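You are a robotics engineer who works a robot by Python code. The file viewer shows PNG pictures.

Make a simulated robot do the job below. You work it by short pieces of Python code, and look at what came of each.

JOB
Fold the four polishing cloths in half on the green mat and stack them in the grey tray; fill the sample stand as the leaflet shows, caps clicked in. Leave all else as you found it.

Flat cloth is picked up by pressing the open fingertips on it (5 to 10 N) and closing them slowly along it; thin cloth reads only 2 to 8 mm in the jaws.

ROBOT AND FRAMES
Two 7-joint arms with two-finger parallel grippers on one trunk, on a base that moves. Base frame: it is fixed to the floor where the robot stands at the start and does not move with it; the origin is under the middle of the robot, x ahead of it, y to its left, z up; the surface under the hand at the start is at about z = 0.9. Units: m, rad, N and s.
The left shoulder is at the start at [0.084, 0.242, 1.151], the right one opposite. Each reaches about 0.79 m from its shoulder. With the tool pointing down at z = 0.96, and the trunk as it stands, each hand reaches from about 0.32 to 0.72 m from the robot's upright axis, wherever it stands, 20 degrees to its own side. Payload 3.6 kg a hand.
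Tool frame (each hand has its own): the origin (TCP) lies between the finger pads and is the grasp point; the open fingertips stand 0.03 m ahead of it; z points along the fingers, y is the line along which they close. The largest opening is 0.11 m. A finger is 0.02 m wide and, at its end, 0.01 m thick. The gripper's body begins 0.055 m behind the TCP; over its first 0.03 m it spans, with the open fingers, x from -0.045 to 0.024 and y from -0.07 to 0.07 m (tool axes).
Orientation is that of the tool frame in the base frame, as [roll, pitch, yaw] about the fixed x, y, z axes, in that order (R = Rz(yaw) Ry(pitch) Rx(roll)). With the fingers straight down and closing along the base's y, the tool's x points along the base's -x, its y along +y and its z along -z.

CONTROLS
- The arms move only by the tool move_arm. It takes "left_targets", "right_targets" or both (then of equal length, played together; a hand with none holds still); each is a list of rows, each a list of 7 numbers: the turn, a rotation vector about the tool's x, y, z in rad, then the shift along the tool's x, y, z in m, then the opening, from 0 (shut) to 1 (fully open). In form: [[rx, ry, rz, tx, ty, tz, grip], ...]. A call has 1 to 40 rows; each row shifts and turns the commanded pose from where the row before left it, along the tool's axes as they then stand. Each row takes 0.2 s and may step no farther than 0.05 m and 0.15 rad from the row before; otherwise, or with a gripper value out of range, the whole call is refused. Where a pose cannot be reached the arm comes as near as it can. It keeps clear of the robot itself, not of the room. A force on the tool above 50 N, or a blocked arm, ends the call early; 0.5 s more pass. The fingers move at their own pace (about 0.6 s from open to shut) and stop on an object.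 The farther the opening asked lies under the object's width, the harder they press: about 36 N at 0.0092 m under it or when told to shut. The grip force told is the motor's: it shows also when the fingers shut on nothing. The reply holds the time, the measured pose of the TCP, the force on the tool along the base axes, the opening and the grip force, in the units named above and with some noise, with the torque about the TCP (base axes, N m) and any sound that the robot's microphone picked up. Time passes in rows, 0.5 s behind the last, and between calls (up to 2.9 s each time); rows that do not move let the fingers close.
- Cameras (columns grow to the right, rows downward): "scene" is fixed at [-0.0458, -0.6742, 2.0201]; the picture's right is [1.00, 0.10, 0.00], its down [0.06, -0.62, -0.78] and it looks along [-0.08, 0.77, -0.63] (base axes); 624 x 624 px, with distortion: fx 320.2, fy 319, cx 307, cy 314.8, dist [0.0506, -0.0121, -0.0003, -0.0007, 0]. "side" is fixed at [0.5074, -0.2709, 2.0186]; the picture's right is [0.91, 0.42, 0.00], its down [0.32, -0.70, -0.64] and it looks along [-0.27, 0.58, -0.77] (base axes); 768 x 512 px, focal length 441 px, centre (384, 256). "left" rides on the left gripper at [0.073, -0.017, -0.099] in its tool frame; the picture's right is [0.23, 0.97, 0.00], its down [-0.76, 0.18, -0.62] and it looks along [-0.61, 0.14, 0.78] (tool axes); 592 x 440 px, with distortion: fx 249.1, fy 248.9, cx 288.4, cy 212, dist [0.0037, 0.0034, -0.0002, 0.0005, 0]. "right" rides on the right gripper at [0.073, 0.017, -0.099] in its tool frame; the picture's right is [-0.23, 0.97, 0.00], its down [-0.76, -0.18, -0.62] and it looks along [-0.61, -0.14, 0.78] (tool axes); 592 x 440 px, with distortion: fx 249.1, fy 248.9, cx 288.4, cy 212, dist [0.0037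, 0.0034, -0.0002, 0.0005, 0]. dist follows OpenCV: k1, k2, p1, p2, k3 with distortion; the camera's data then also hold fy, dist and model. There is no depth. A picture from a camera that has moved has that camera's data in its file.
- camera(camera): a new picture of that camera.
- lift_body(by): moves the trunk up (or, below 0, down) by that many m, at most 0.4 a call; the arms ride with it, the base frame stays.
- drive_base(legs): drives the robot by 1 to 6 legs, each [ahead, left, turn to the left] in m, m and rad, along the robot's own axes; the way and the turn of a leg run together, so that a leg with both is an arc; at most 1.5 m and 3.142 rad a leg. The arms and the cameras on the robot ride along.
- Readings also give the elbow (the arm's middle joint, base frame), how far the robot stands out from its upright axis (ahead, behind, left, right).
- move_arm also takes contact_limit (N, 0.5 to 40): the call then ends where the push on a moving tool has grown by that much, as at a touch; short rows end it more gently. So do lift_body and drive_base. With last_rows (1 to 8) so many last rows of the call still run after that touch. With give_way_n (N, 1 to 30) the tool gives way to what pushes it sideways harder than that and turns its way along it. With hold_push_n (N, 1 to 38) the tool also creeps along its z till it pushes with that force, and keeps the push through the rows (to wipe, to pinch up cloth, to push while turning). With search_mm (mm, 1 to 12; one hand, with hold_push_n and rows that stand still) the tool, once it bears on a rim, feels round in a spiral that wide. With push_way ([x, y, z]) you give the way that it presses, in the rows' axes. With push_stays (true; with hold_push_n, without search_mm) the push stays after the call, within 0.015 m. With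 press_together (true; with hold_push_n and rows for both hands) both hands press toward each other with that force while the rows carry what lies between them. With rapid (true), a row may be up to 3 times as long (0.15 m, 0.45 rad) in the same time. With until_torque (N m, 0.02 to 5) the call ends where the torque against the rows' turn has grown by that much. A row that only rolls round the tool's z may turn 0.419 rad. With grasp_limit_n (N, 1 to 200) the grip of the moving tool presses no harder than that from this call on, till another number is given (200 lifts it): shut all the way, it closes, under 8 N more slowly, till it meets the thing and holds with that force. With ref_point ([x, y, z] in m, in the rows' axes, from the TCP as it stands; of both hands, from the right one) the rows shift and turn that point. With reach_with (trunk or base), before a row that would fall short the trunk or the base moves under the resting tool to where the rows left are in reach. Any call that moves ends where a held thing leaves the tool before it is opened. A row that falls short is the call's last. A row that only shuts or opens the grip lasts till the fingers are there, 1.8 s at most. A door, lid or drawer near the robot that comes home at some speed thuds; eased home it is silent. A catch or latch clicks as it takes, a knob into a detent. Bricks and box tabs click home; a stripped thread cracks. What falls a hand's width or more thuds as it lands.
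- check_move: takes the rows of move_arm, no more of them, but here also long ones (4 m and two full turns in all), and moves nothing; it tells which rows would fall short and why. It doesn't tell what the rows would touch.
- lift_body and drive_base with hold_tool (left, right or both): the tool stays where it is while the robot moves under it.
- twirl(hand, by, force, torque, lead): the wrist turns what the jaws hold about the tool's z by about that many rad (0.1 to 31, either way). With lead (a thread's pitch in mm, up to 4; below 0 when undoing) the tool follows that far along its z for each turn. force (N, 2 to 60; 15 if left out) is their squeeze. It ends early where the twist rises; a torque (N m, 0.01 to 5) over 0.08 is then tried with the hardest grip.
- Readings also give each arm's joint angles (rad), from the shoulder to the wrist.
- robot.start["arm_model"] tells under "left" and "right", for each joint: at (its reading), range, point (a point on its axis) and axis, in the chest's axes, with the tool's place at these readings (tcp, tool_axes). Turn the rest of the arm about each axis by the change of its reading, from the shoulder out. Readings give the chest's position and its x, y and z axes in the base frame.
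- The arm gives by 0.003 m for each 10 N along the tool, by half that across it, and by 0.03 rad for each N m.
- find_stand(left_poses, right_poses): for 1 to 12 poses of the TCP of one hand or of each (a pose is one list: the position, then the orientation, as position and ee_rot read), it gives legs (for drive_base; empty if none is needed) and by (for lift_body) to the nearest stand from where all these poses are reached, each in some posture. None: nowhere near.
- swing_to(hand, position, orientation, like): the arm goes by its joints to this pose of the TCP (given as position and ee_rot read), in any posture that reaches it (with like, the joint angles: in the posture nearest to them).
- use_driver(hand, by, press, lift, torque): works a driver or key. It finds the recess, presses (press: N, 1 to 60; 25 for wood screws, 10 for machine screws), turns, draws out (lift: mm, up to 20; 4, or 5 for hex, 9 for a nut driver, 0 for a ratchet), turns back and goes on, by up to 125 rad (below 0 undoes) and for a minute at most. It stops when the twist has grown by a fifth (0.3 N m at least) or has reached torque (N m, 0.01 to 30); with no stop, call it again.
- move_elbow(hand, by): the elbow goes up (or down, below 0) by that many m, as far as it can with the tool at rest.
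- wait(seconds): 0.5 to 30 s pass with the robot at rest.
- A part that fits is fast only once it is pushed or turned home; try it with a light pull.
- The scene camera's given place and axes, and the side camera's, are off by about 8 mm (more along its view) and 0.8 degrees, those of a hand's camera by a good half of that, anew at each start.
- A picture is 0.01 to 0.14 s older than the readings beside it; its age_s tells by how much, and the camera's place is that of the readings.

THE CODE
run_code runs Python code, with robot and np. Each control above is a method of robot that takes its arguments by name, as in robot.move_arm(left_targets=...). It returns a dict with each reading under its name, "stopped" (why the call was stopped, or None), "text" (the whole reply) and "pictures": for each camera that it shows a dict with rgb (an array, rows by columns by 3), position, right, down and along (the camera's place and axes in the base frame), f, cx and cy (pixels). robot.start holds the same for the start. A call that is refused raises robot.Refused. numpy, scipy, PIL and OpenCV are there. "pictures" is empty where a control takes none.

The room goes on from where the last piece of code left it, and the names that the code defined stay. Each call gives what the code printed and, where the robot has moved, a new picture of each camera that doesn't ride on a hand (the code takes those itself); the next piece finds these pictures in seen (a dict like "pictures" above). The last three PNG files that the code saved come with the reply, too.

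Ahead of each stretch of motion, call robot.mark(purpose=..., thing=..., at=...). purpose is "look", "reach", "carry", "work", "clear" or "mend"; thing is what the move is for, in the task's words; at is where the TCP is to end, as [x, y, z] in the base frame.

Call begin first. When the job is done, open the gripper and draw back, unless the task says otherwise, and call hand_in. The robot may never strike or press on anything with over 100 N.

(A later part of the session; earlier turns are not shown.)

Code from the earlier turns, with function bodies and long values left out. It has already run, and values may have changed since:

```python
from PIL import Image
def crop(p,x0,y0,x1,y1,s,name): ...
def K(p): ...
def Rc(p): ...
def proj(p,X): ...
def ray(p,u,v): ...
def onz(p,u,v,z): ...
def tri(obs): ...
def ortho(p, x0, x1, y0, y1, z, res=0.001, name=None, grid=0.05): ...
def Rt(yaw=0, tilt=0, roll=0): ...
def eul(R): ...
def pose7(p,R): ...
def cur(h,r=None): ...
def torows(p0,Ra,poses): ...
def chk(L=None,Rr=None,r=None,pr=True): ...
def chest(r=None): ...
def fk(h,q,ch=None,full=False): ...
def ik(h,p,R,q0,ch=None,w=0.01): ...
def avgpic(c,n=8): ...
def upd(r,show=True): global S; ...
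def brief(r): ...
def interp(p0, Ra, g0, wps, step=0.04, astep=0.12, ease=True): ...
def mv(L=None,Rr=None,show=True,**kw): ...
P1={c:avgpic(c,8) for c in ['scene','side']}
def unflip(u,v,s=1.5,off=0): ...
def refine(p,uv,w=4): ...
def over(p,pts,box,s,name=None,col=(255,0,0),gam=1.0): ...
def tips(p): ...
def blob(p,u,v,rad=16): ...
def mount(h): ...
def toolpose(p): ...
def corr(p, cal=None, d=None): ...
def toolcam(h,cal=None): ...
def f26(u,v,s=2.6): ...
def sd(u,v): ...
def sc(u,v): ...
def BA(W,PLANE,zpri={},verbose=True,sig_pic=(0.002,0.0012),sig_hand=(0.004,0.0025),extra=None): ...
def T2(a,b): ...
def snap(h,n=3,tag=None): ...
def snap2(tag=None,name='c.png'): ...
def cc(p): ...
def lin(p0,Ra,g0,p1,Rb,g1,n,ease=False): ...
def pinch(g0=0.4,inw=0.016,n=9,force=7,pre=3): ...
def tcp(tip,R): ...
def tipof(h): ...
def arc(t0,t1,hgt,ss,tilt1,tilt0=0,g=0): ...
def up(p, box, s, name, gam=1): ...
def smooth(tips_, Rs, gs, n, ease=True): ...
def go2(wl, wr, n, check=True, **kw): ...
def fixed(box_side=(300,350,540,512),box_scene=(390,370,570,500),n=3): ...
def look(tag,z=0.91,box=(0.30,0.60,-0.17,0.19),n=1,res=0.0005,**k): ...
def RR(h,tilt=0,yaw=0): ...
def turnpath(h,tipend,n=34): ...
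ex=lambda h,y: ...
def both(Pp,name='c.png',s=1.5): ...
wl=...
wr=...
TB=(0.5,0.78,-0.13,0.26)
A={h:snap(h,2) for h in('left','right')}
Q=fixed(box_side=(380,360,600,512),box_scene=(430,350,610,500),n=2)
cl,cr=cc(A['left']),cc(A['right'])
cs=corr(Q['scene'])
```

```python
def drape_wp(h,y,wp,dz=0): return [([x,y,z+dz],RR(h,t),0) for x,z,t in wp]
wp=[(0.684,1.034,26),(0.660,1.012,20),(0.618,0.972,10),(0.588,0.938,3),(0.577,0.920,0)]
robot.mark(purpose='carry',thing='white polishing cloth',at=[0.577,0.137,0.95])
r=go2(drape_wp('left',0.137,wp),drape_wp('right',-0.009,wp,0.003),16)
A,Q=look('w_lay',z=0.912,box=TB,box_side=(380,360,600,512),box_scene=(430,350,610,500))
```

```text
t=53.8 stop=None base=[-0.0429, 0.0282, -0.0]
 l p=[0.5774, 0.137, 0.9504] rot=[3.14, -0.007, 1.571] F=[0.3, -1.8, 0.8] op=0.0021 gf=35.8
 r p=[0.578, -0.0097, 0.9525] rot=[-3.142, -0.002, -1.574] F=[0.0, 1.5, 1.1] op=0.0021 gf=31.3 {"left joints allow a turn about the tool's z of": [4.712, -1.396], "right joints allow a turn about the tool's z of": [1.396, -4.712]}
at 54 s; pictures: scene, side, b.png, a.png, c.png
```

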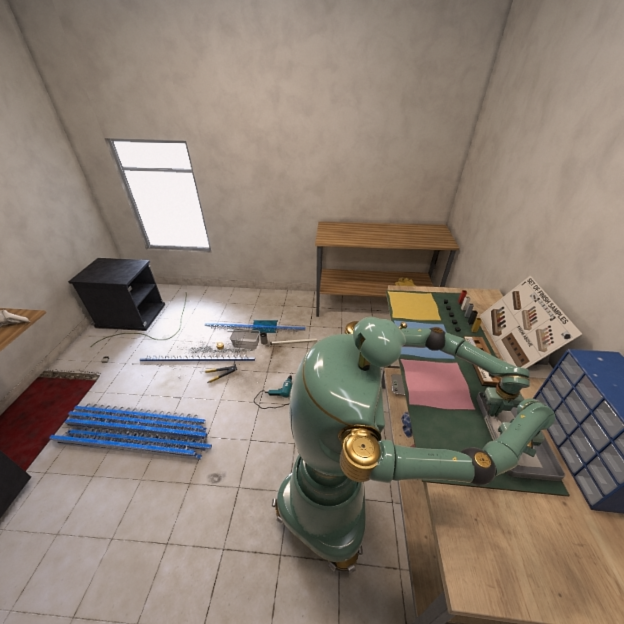

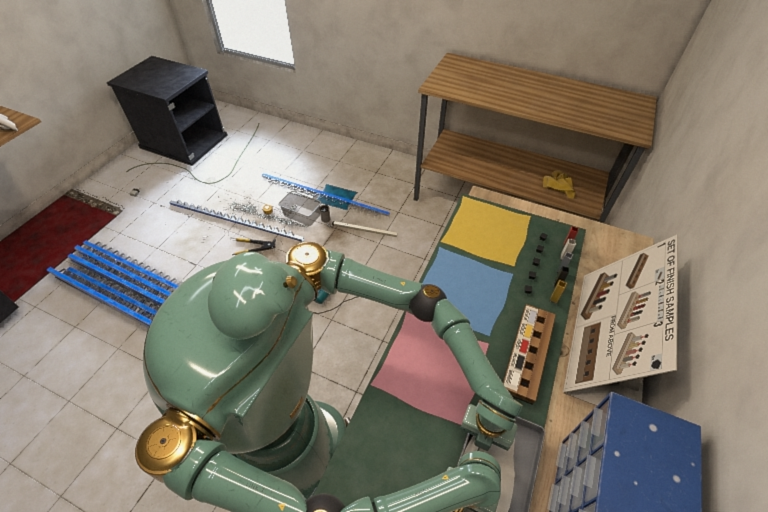

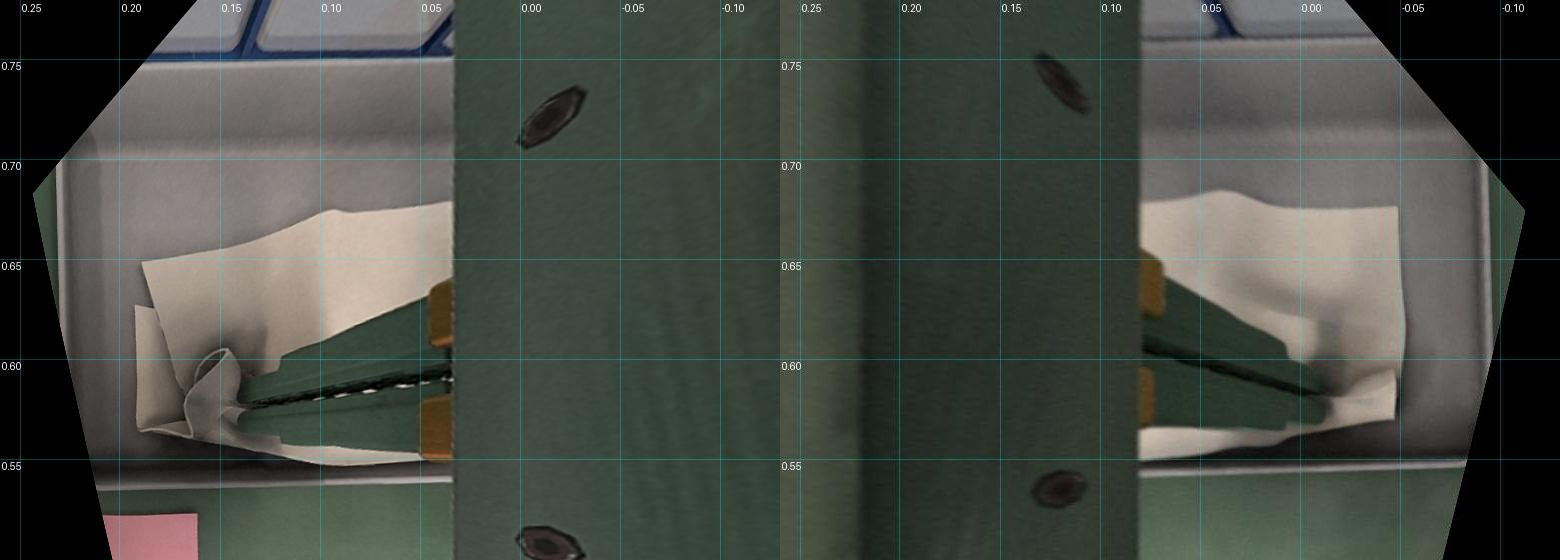

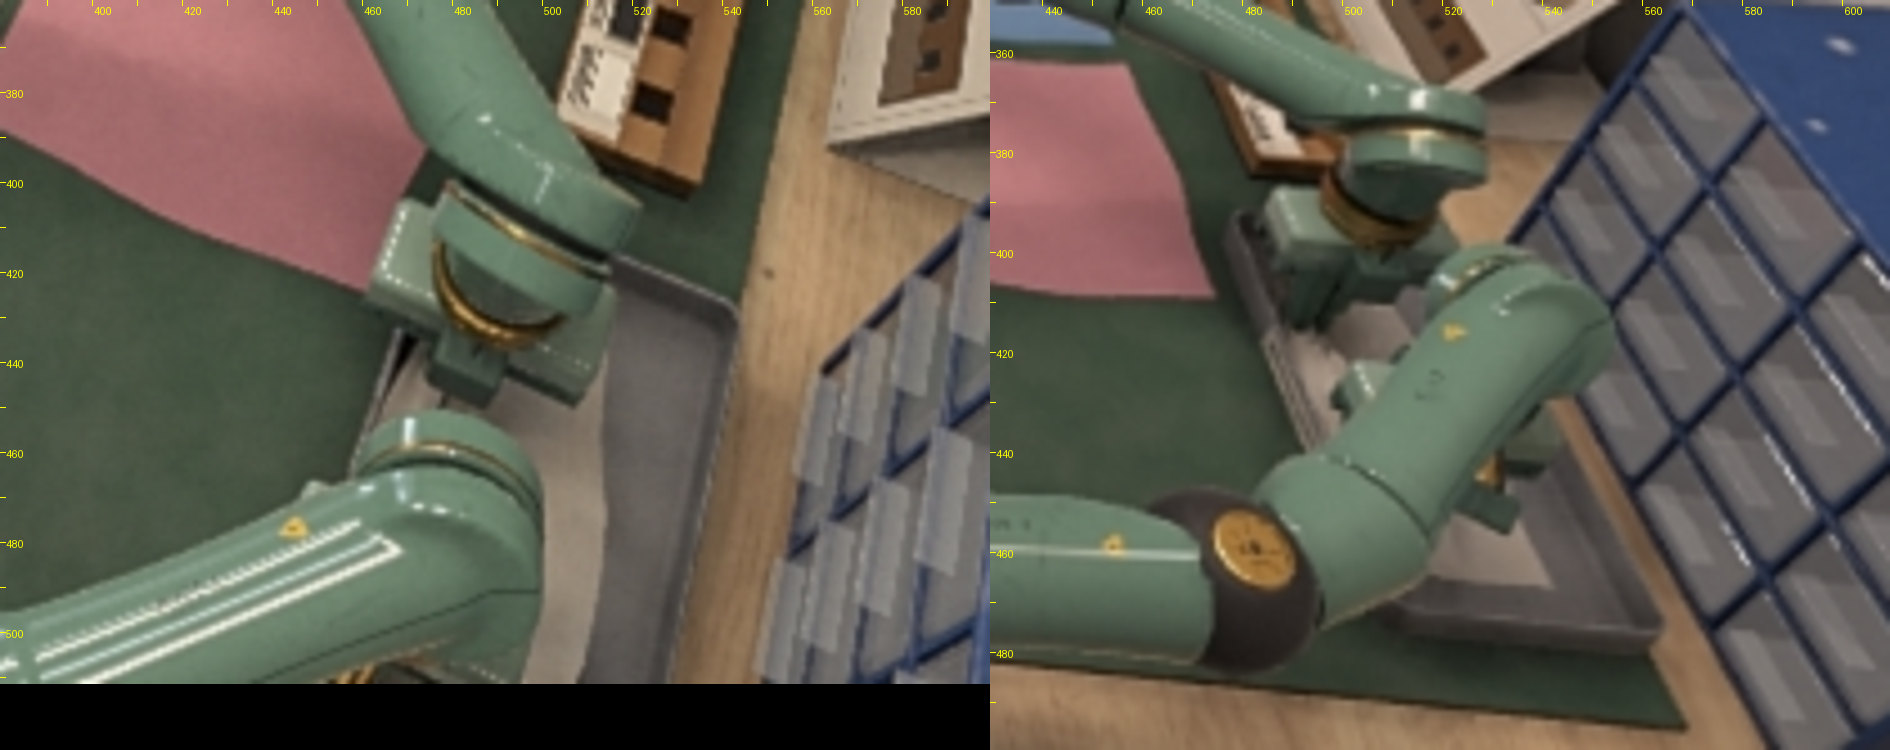

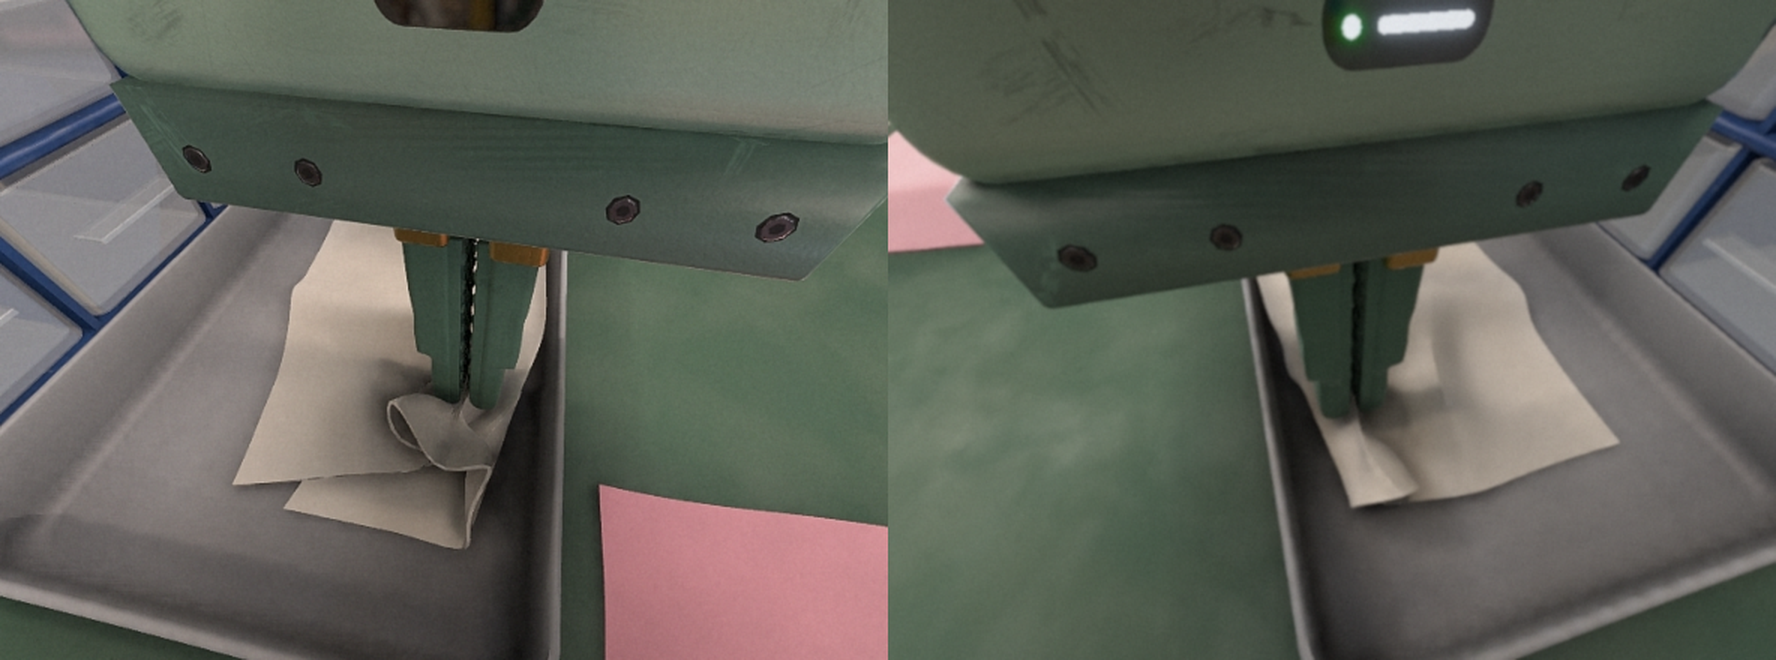

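```python
robot.mark(purpose='mend',thing='white polishing cloth',at=[0.568,0.137,1.08])
wp=[(0.585,0.98,3),(0.568,1.052,6)]
r=go2(drape_wp('left',0.137,wp),drape_wp('right',-0.009,wp,0.003),8)
A,Q=look('w_lay2',z=0.94,box=(0.48,0.76,-0.13,0.26),box_side=(380,360,600,512),box_scene=(430,350,610,500))
```

```text
t=55.8 stop=None base=[-0.0429, 0.0282, -0.0]
 l p=[0.5642, 0.1378, 1.0814] rot=[3.039, 0.0, 1.574] F=[0.1, -0.8, 0.1] op=0.0021 gf=35.9
 r p=[0.5629, -0.0089, 1.0848] rot=[-3.033, -0.005, -1.573] F=[-0.3, 0.8, -1.0] op=0.0021 gf=32.0 {"left joints allow a turn about the tool's z of": [4.712, -1.571], "right joints allow a turn about the tool's z of": [1.396, -4.887]}
at 57 s; pictures: scene, side, b.png, a.png, c.png
```

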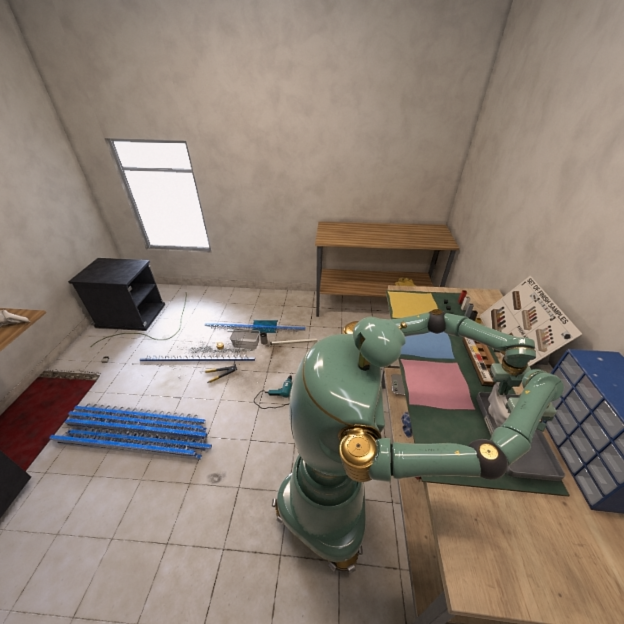

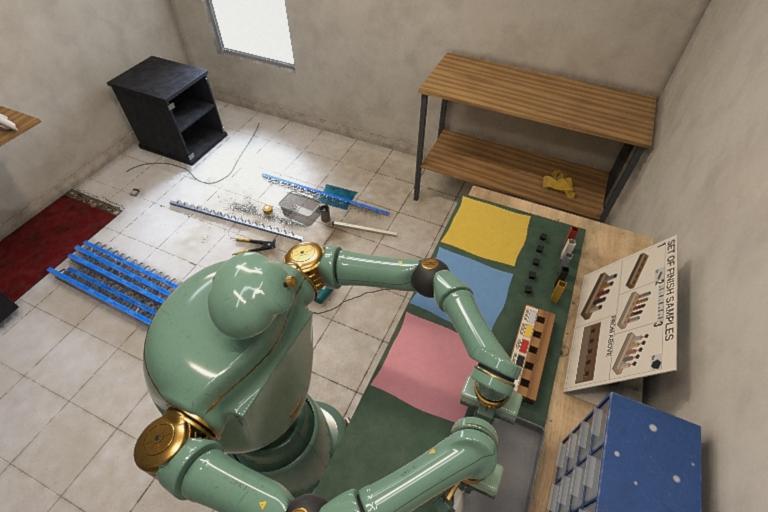

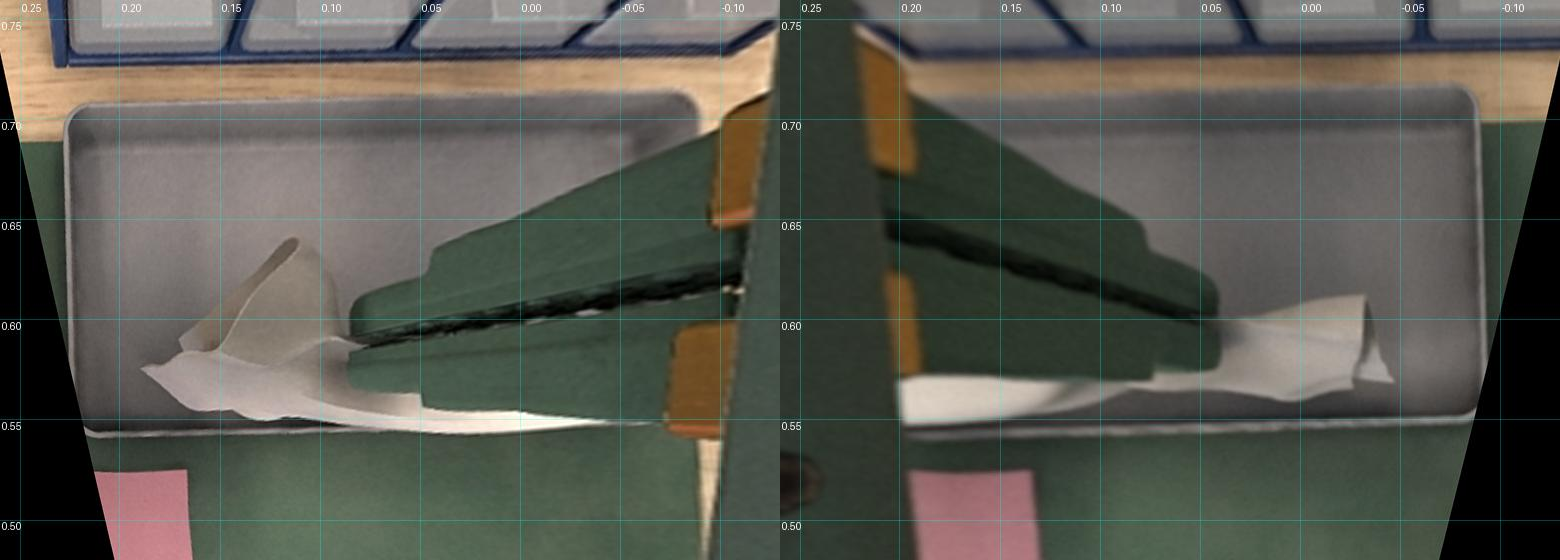

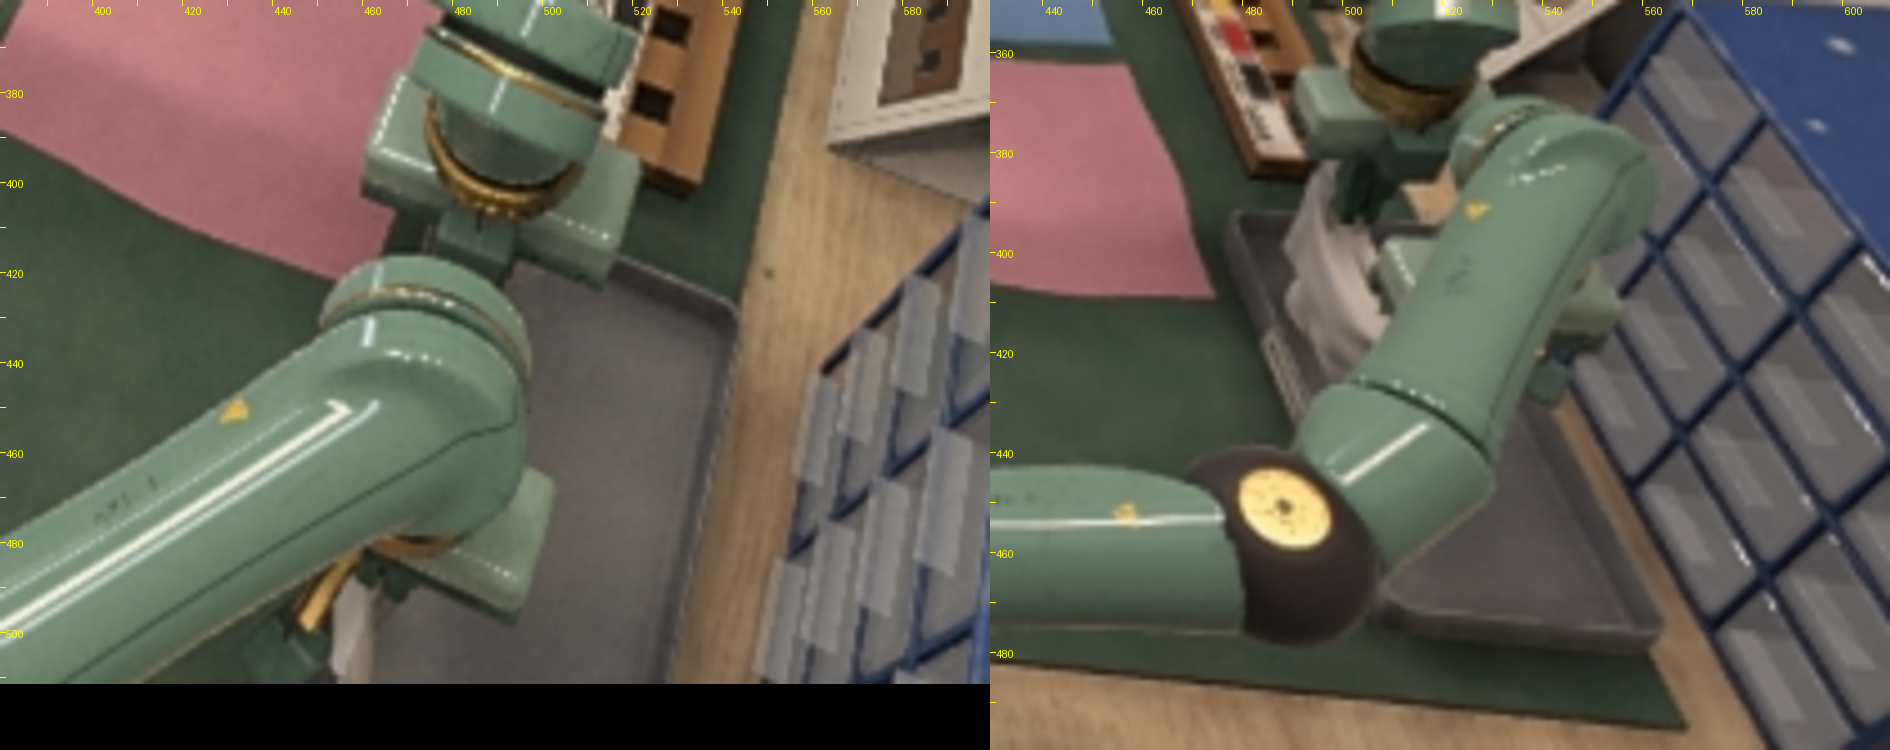

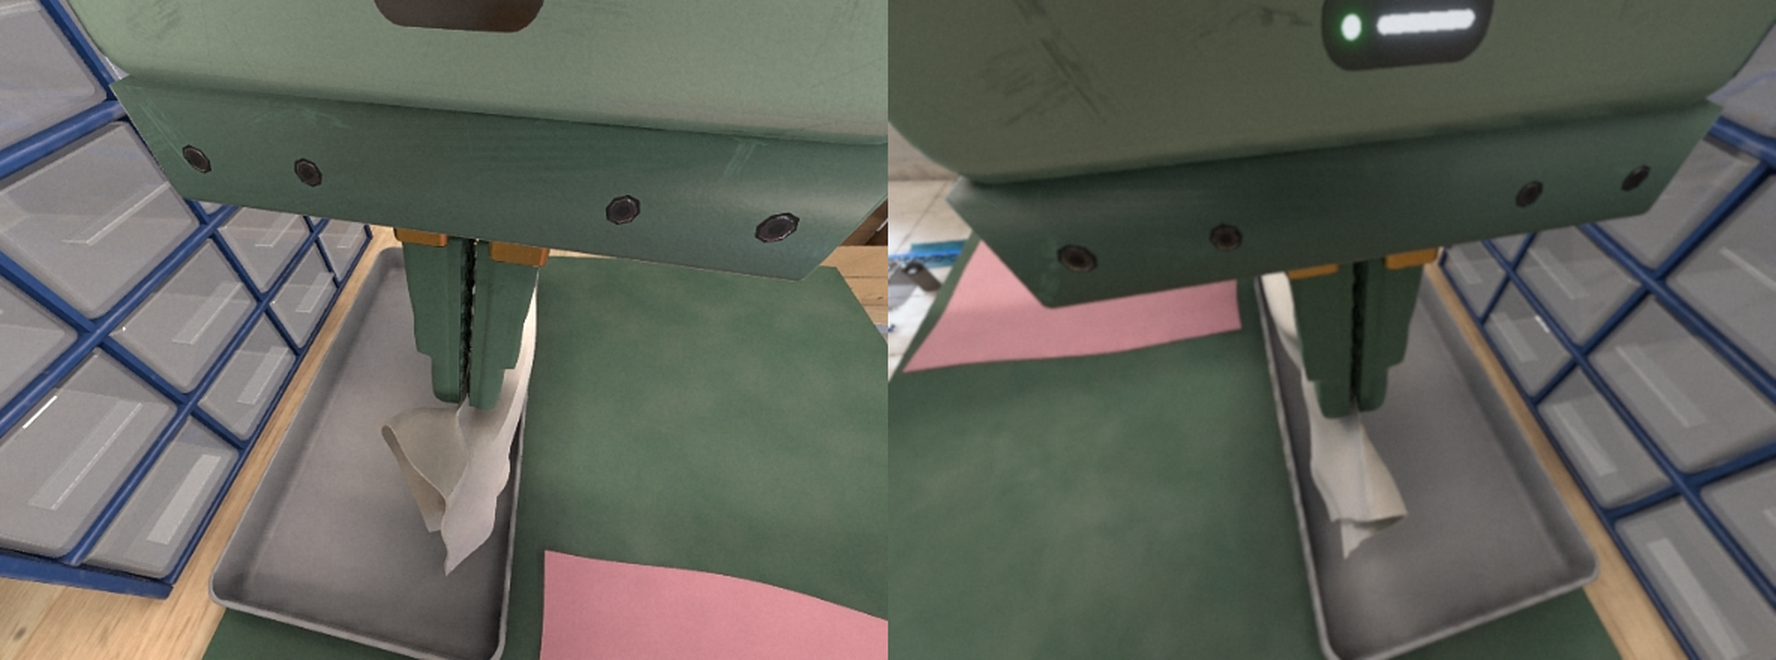

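```python
robot.mark(purpose='carry',thing='white polishing cloth',at=[0.676,0.137,0.947])
wp=[(0.566,1.034,7),(0.592,1.012,10),(0.635,0.972,17),(0.672,0.938,23),(0.689,0.921,25)]
r=go2(drape_wp('left',0.137,wp),drape_wp('right',-0.009,wp,0.003),16)
A,Q=look('w_lay3',z=0.912,box=TB,box_side=(380,360,600,512),box_scene=(430,350,610,500))
```

```text
t=60.6 stop=None base=[-0.0429, 0.0282, -0.0]
 l p=[0.6766, 0.1364, 0.9485] rot=[2.705, 0.0, 1.569] F=[-0.1, -0.6, 0.8] op=0.0021 gf=35.7
 r p=[0.677, -0.0085, 0.9514] rot=[-2.705, 0.003, -1.569] F=[-0.4, 0.8, 0.7] op=0.0021 gf=31.4 {"left joints allow a turn about the tool's z of": [4.887, -1.222], "right joints allow a turn about the tool's z of": [1.222, -4.887]}
at 61 s; pictures: scene, side, b.png, a.png, c.png
```

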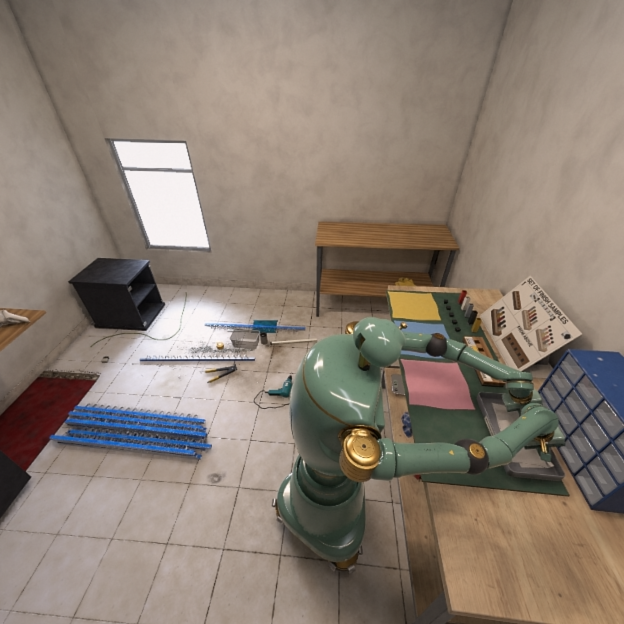

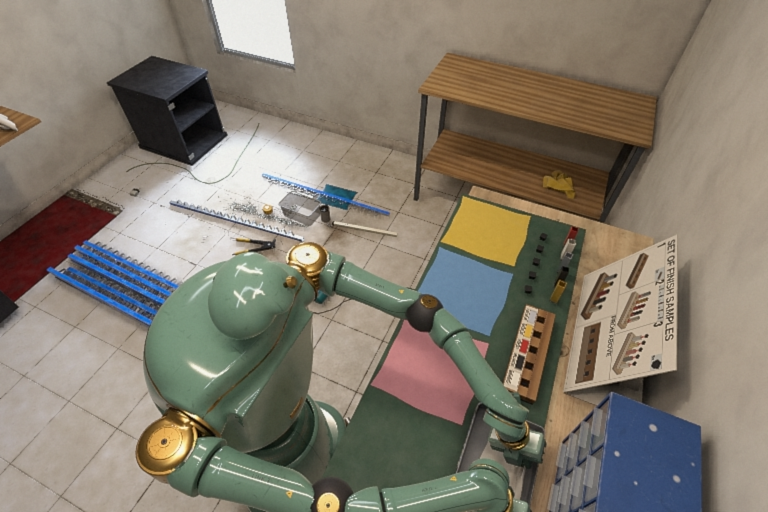

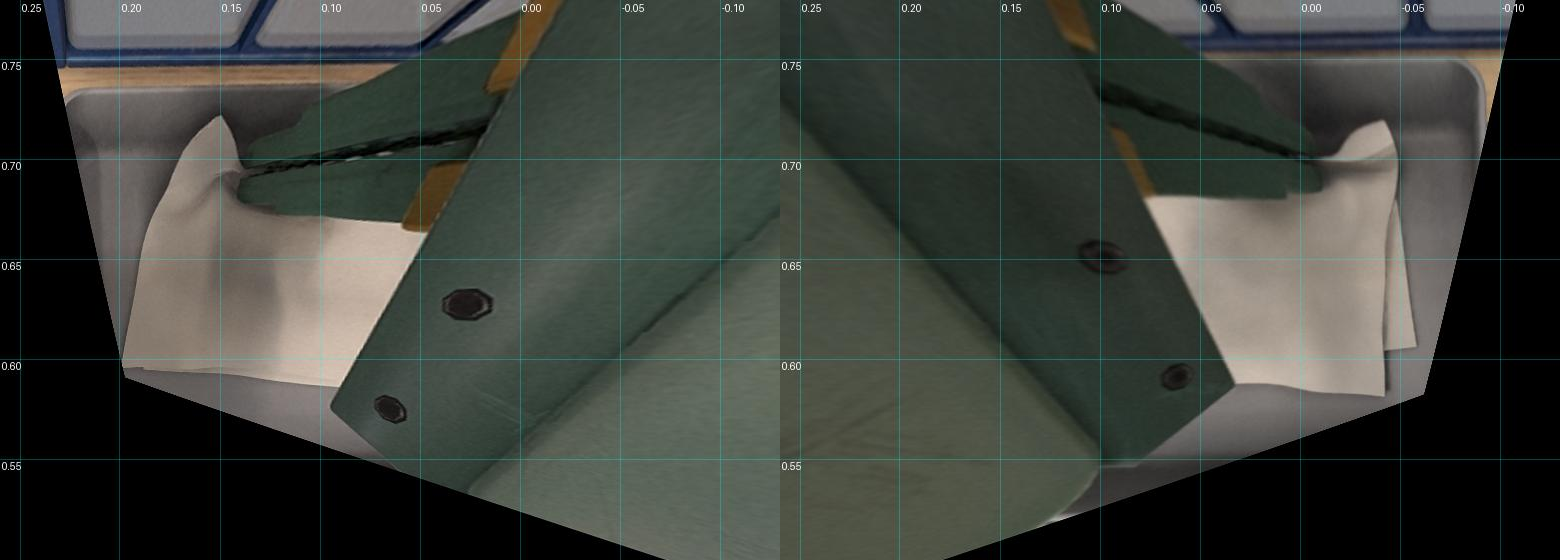

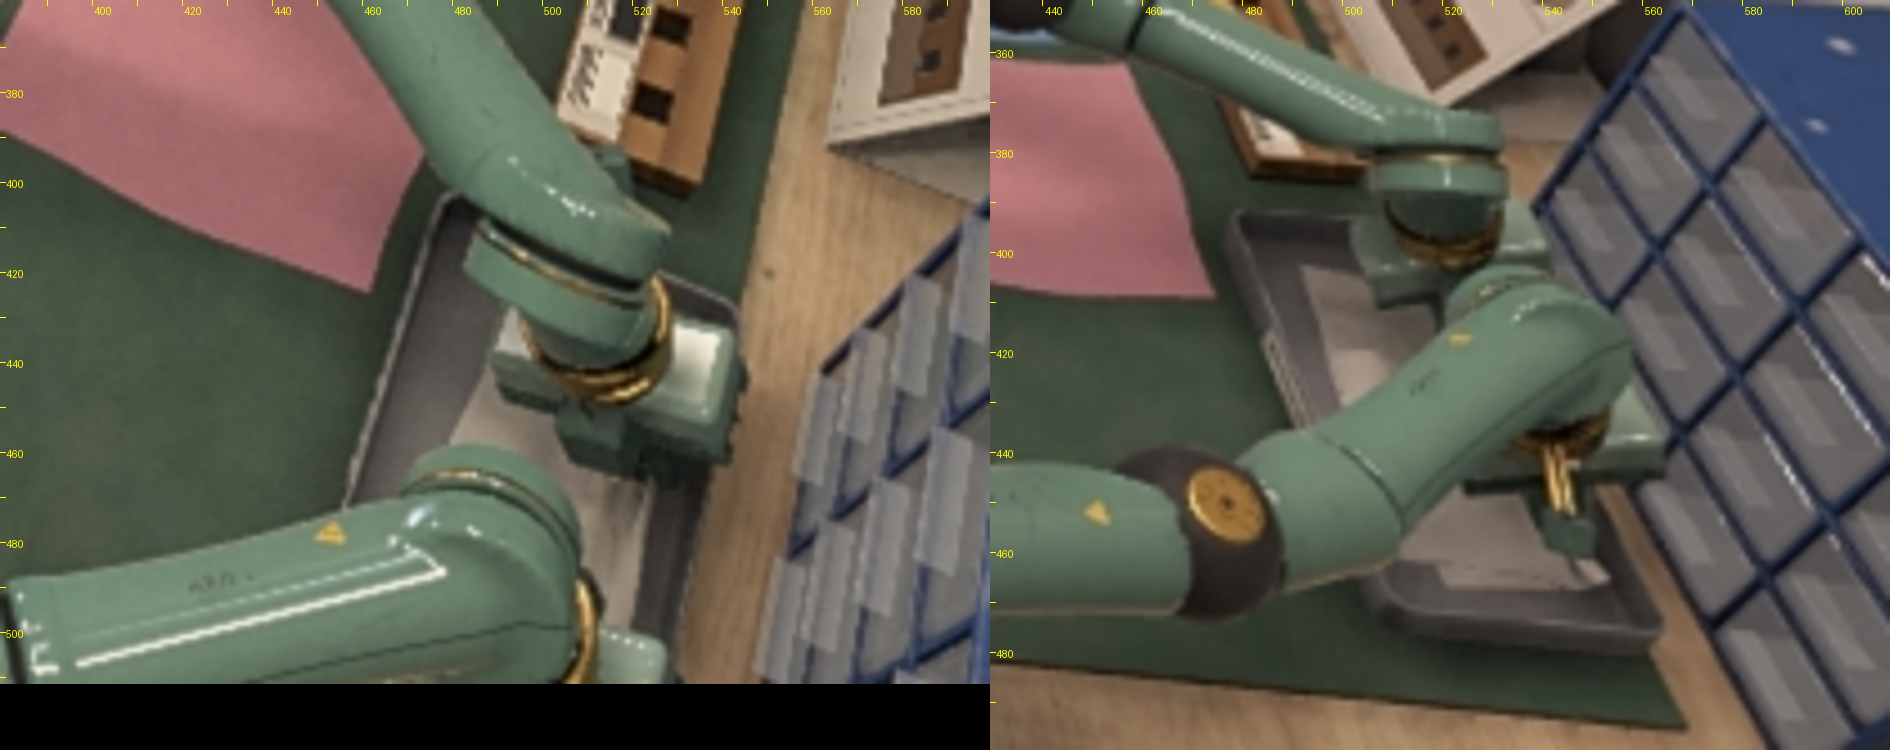

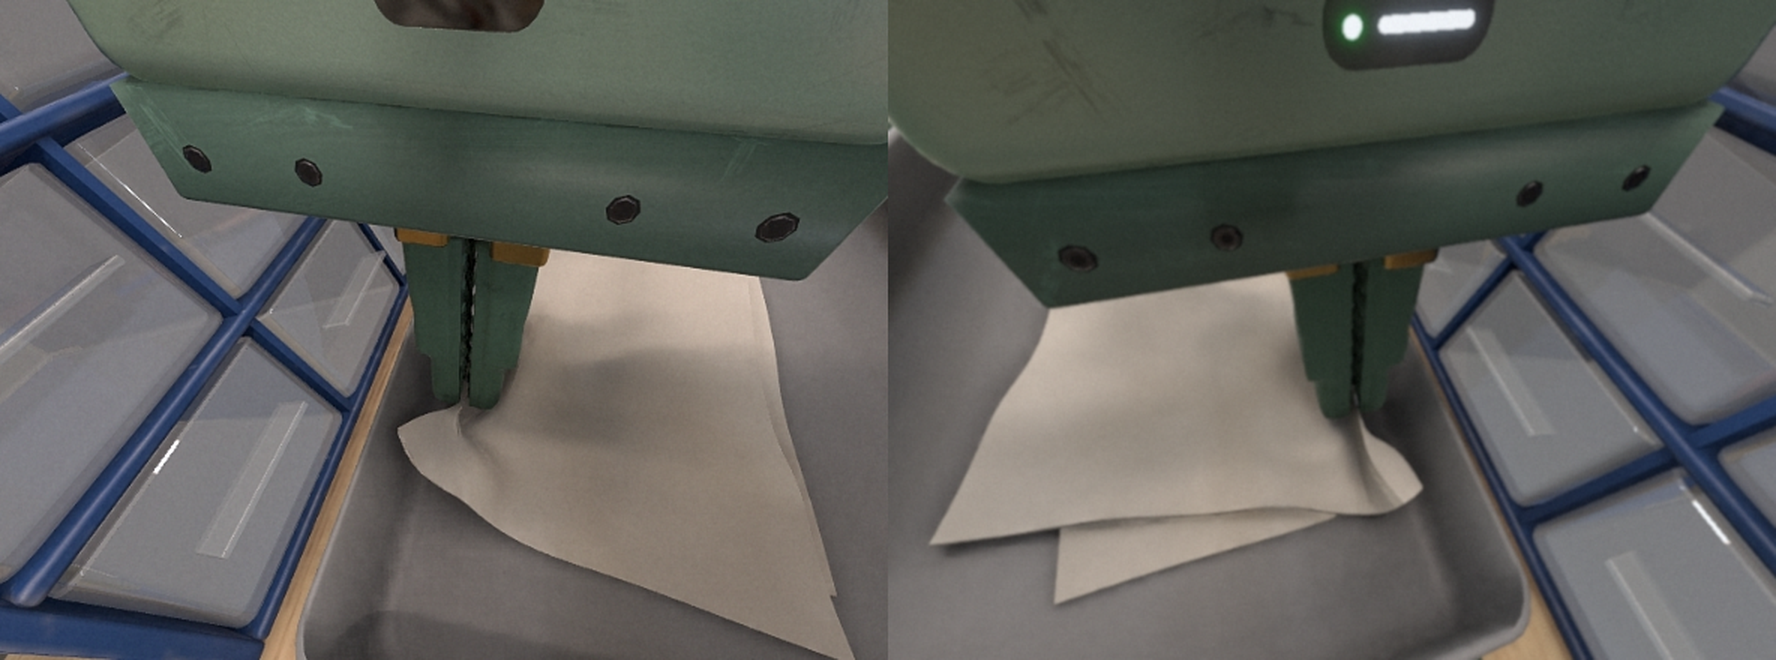

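```python
robot.mark(purpose='clear',thing='white polishing cloth',at=[0.59,0.137,1.06])
def release(g=0.2,back=0.004,n=3):
    o={}
    for h in('left','right'):
        p,R=cur(h); o[h]=lin(p,R,0.05,p+[-back,0,0.002],R,g,n)
    return mv(o['left'],o['right'],show=False)
release()
wl=[([0.670,0.137,0.96],RR('left',24),0.25),([0.60,0.137,1.04],RR('left',12),0.36)]
wr=[([0.670,-0.009,0.963],RR('right',24),0.25),([0.60,-0.009,1.043],RR('right',12),0.36)]
r=go2(wl,wr,7)
A,Q=look('w_done',z=0.913,box=TB,box_side=(380,360,600,512),box_scene=(430,350,610,500))
```

```text
t=63.5 stop=None base=[-0.0429, 0.0282, -0.0]
 l p=[0.5924, 0.1372, 1.069] rot=[2.925, 0.006, 1.573] F=[-0.1, 0.3, 0.0] op=0.0392 gf=0.1
 r p=[0.5928, -0.008, 1.0727] rot=[-2.929, -0.006, -1.569] F=[-0.1, -0.3, -0.4] op=0.0395 gf=0.1 {"left joints allow a turn about the tool's z of": [4.887, -1.396], "right joints allow a turn about the tool's z of": [1.396, -4.887]}
at 63 s; pictures: scene, side, b.png, a.png, c.png
```

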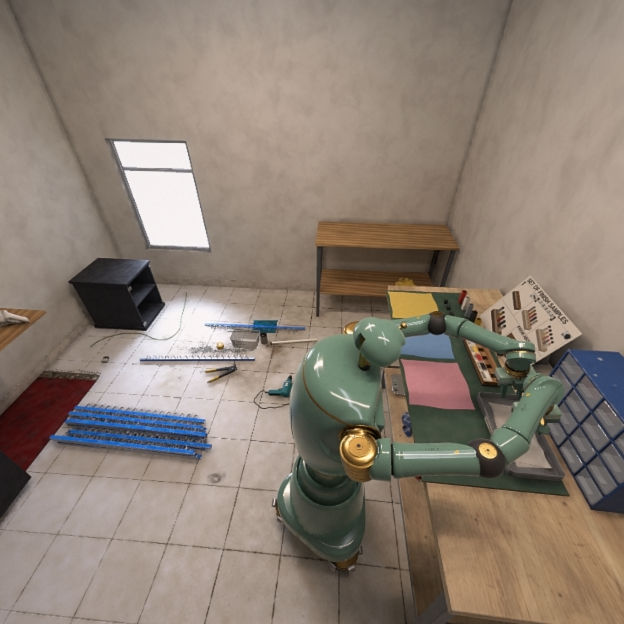

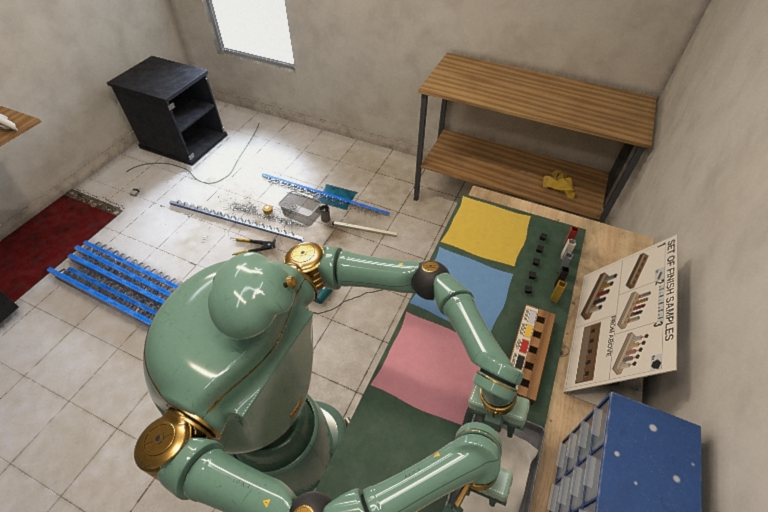

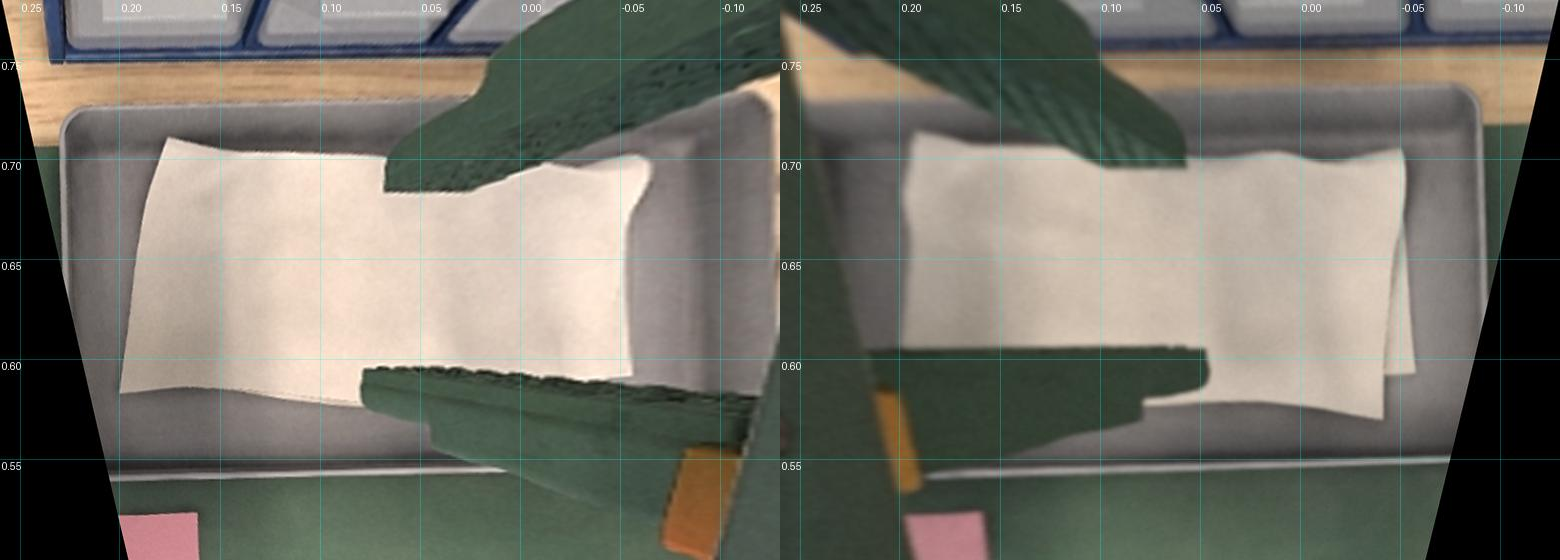

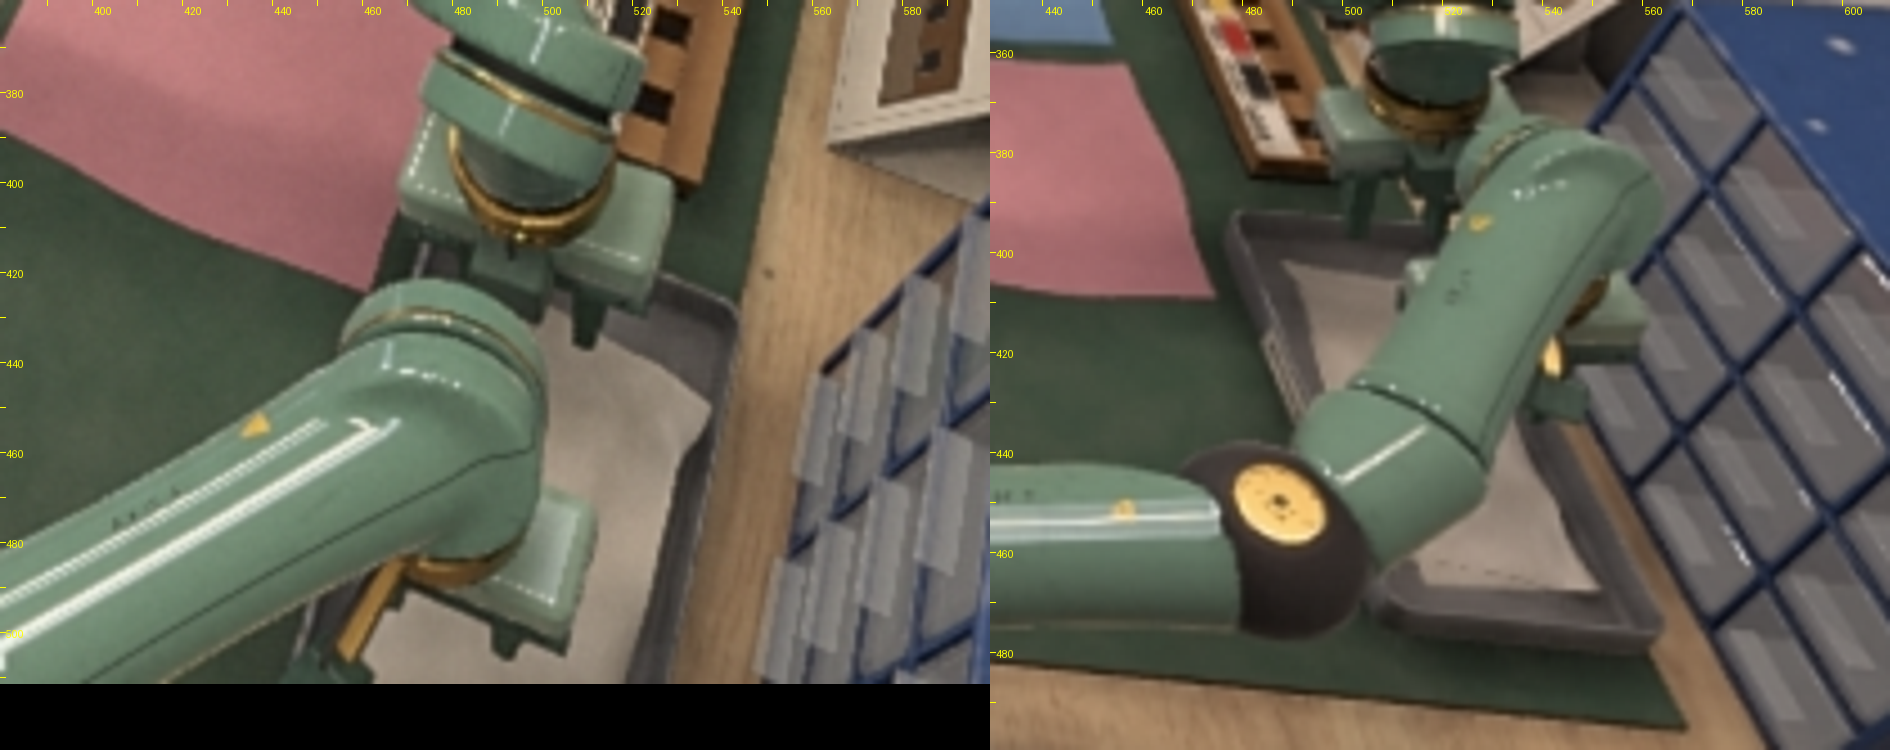

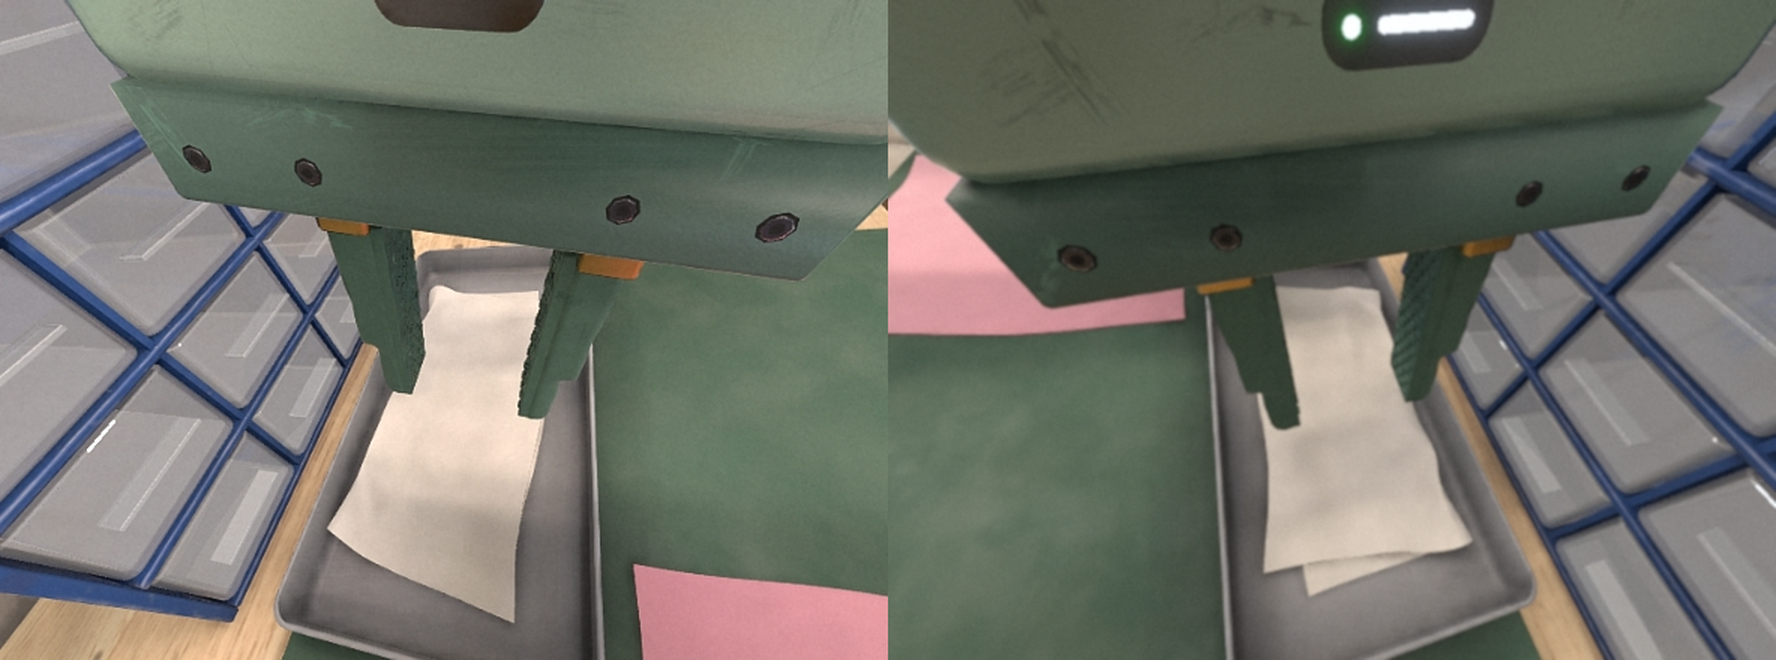

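```python
cd=corr(P1['side'])
res=0.001;box=(0.22,0.58,0.1,1.02)
im=ortho(cd,*box,0.908,res,'a.png').astype(float)
def edges(im,box,res,y,mat):
    c=int(round((box[3]-y)/res)); col=im[:,c-2:c+3].mean(1); xs=box[1]-np.arange(len(col))*res
    ref=col[np.argmin(abs(xs-0.39))]; out=[]
    for sg in(-1,1):
        i=np.argmin(abs(xs-(0.39-sg*0.095))); ref=col[i]
        d=((col-mat)@(ref-mat))/((ref-mat)@(ref-mat))
        while d[i]>0.5: i+=sg
        out.append(xs[i]+ (xs[i-sg]-xs[i])*(0.5-d[i])/(d[i-sg]-d[i]))
    return out
mat=im[20:30,500:520].mean((0,1)); print(mat)
for nm,yc in[('pink',0.2825),('blue',0.5615),('yellow',0.841)]:
    for dy in[-0.11,-0.075,0,0.075,0.11]:
        f,n=edges(im,box,res,yc+dy,mat); print(nm,round(yc+dy,3),round(n,4),round(f,4),'mid',round((n+f)/2,4),'len',round(f-n,4))
```

```text
[59.545 70.045 54.51 ]
pink 0.172 0.2715 0.523 mid 0.3972 len 0.2514
pink 0.207 0.2751 0.5225 mid 0.3988 len 0.2474
pink 0.282 0.2724 0.5282 mid 0.4003 len 0.2558
pink 0.357 0.2711 0.52 mid 0.3955 len 0.2489
pink 0.392 0.2653 0.518 mid 0.3916 len 0.2528
blue 0.452 0.2601 0.5116 mid 0.3858 len 0.2515
blue 0.486 0.2652 0.5131 mid 0.3891 len 0.2479
blue 0.561 0.266 0.5213 mid 0.3936 len 0.2553
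blue 0.636 0.2674 0.5157 mid 0.3915 len 0.2483
blue 0.671 0.2635 0.5146 mid 0.389 len 0.2511
yellow 0.731 0.2605 0.5086 mid 0.3846 len 0.2482
yellow 0.766 0.2595 0.5083 mid 0.3839 len 0.2489
yellow 0.841 0.2571 0.514 mid 0.3856 len 0.257
yellow 0.916 0.257 0.5058 mid 0.3814 len 0.2488
yellow 0.951 0.2506 0.5041 mid 0.3774 len 0.2535
at 63 s; pictures: a.png
```

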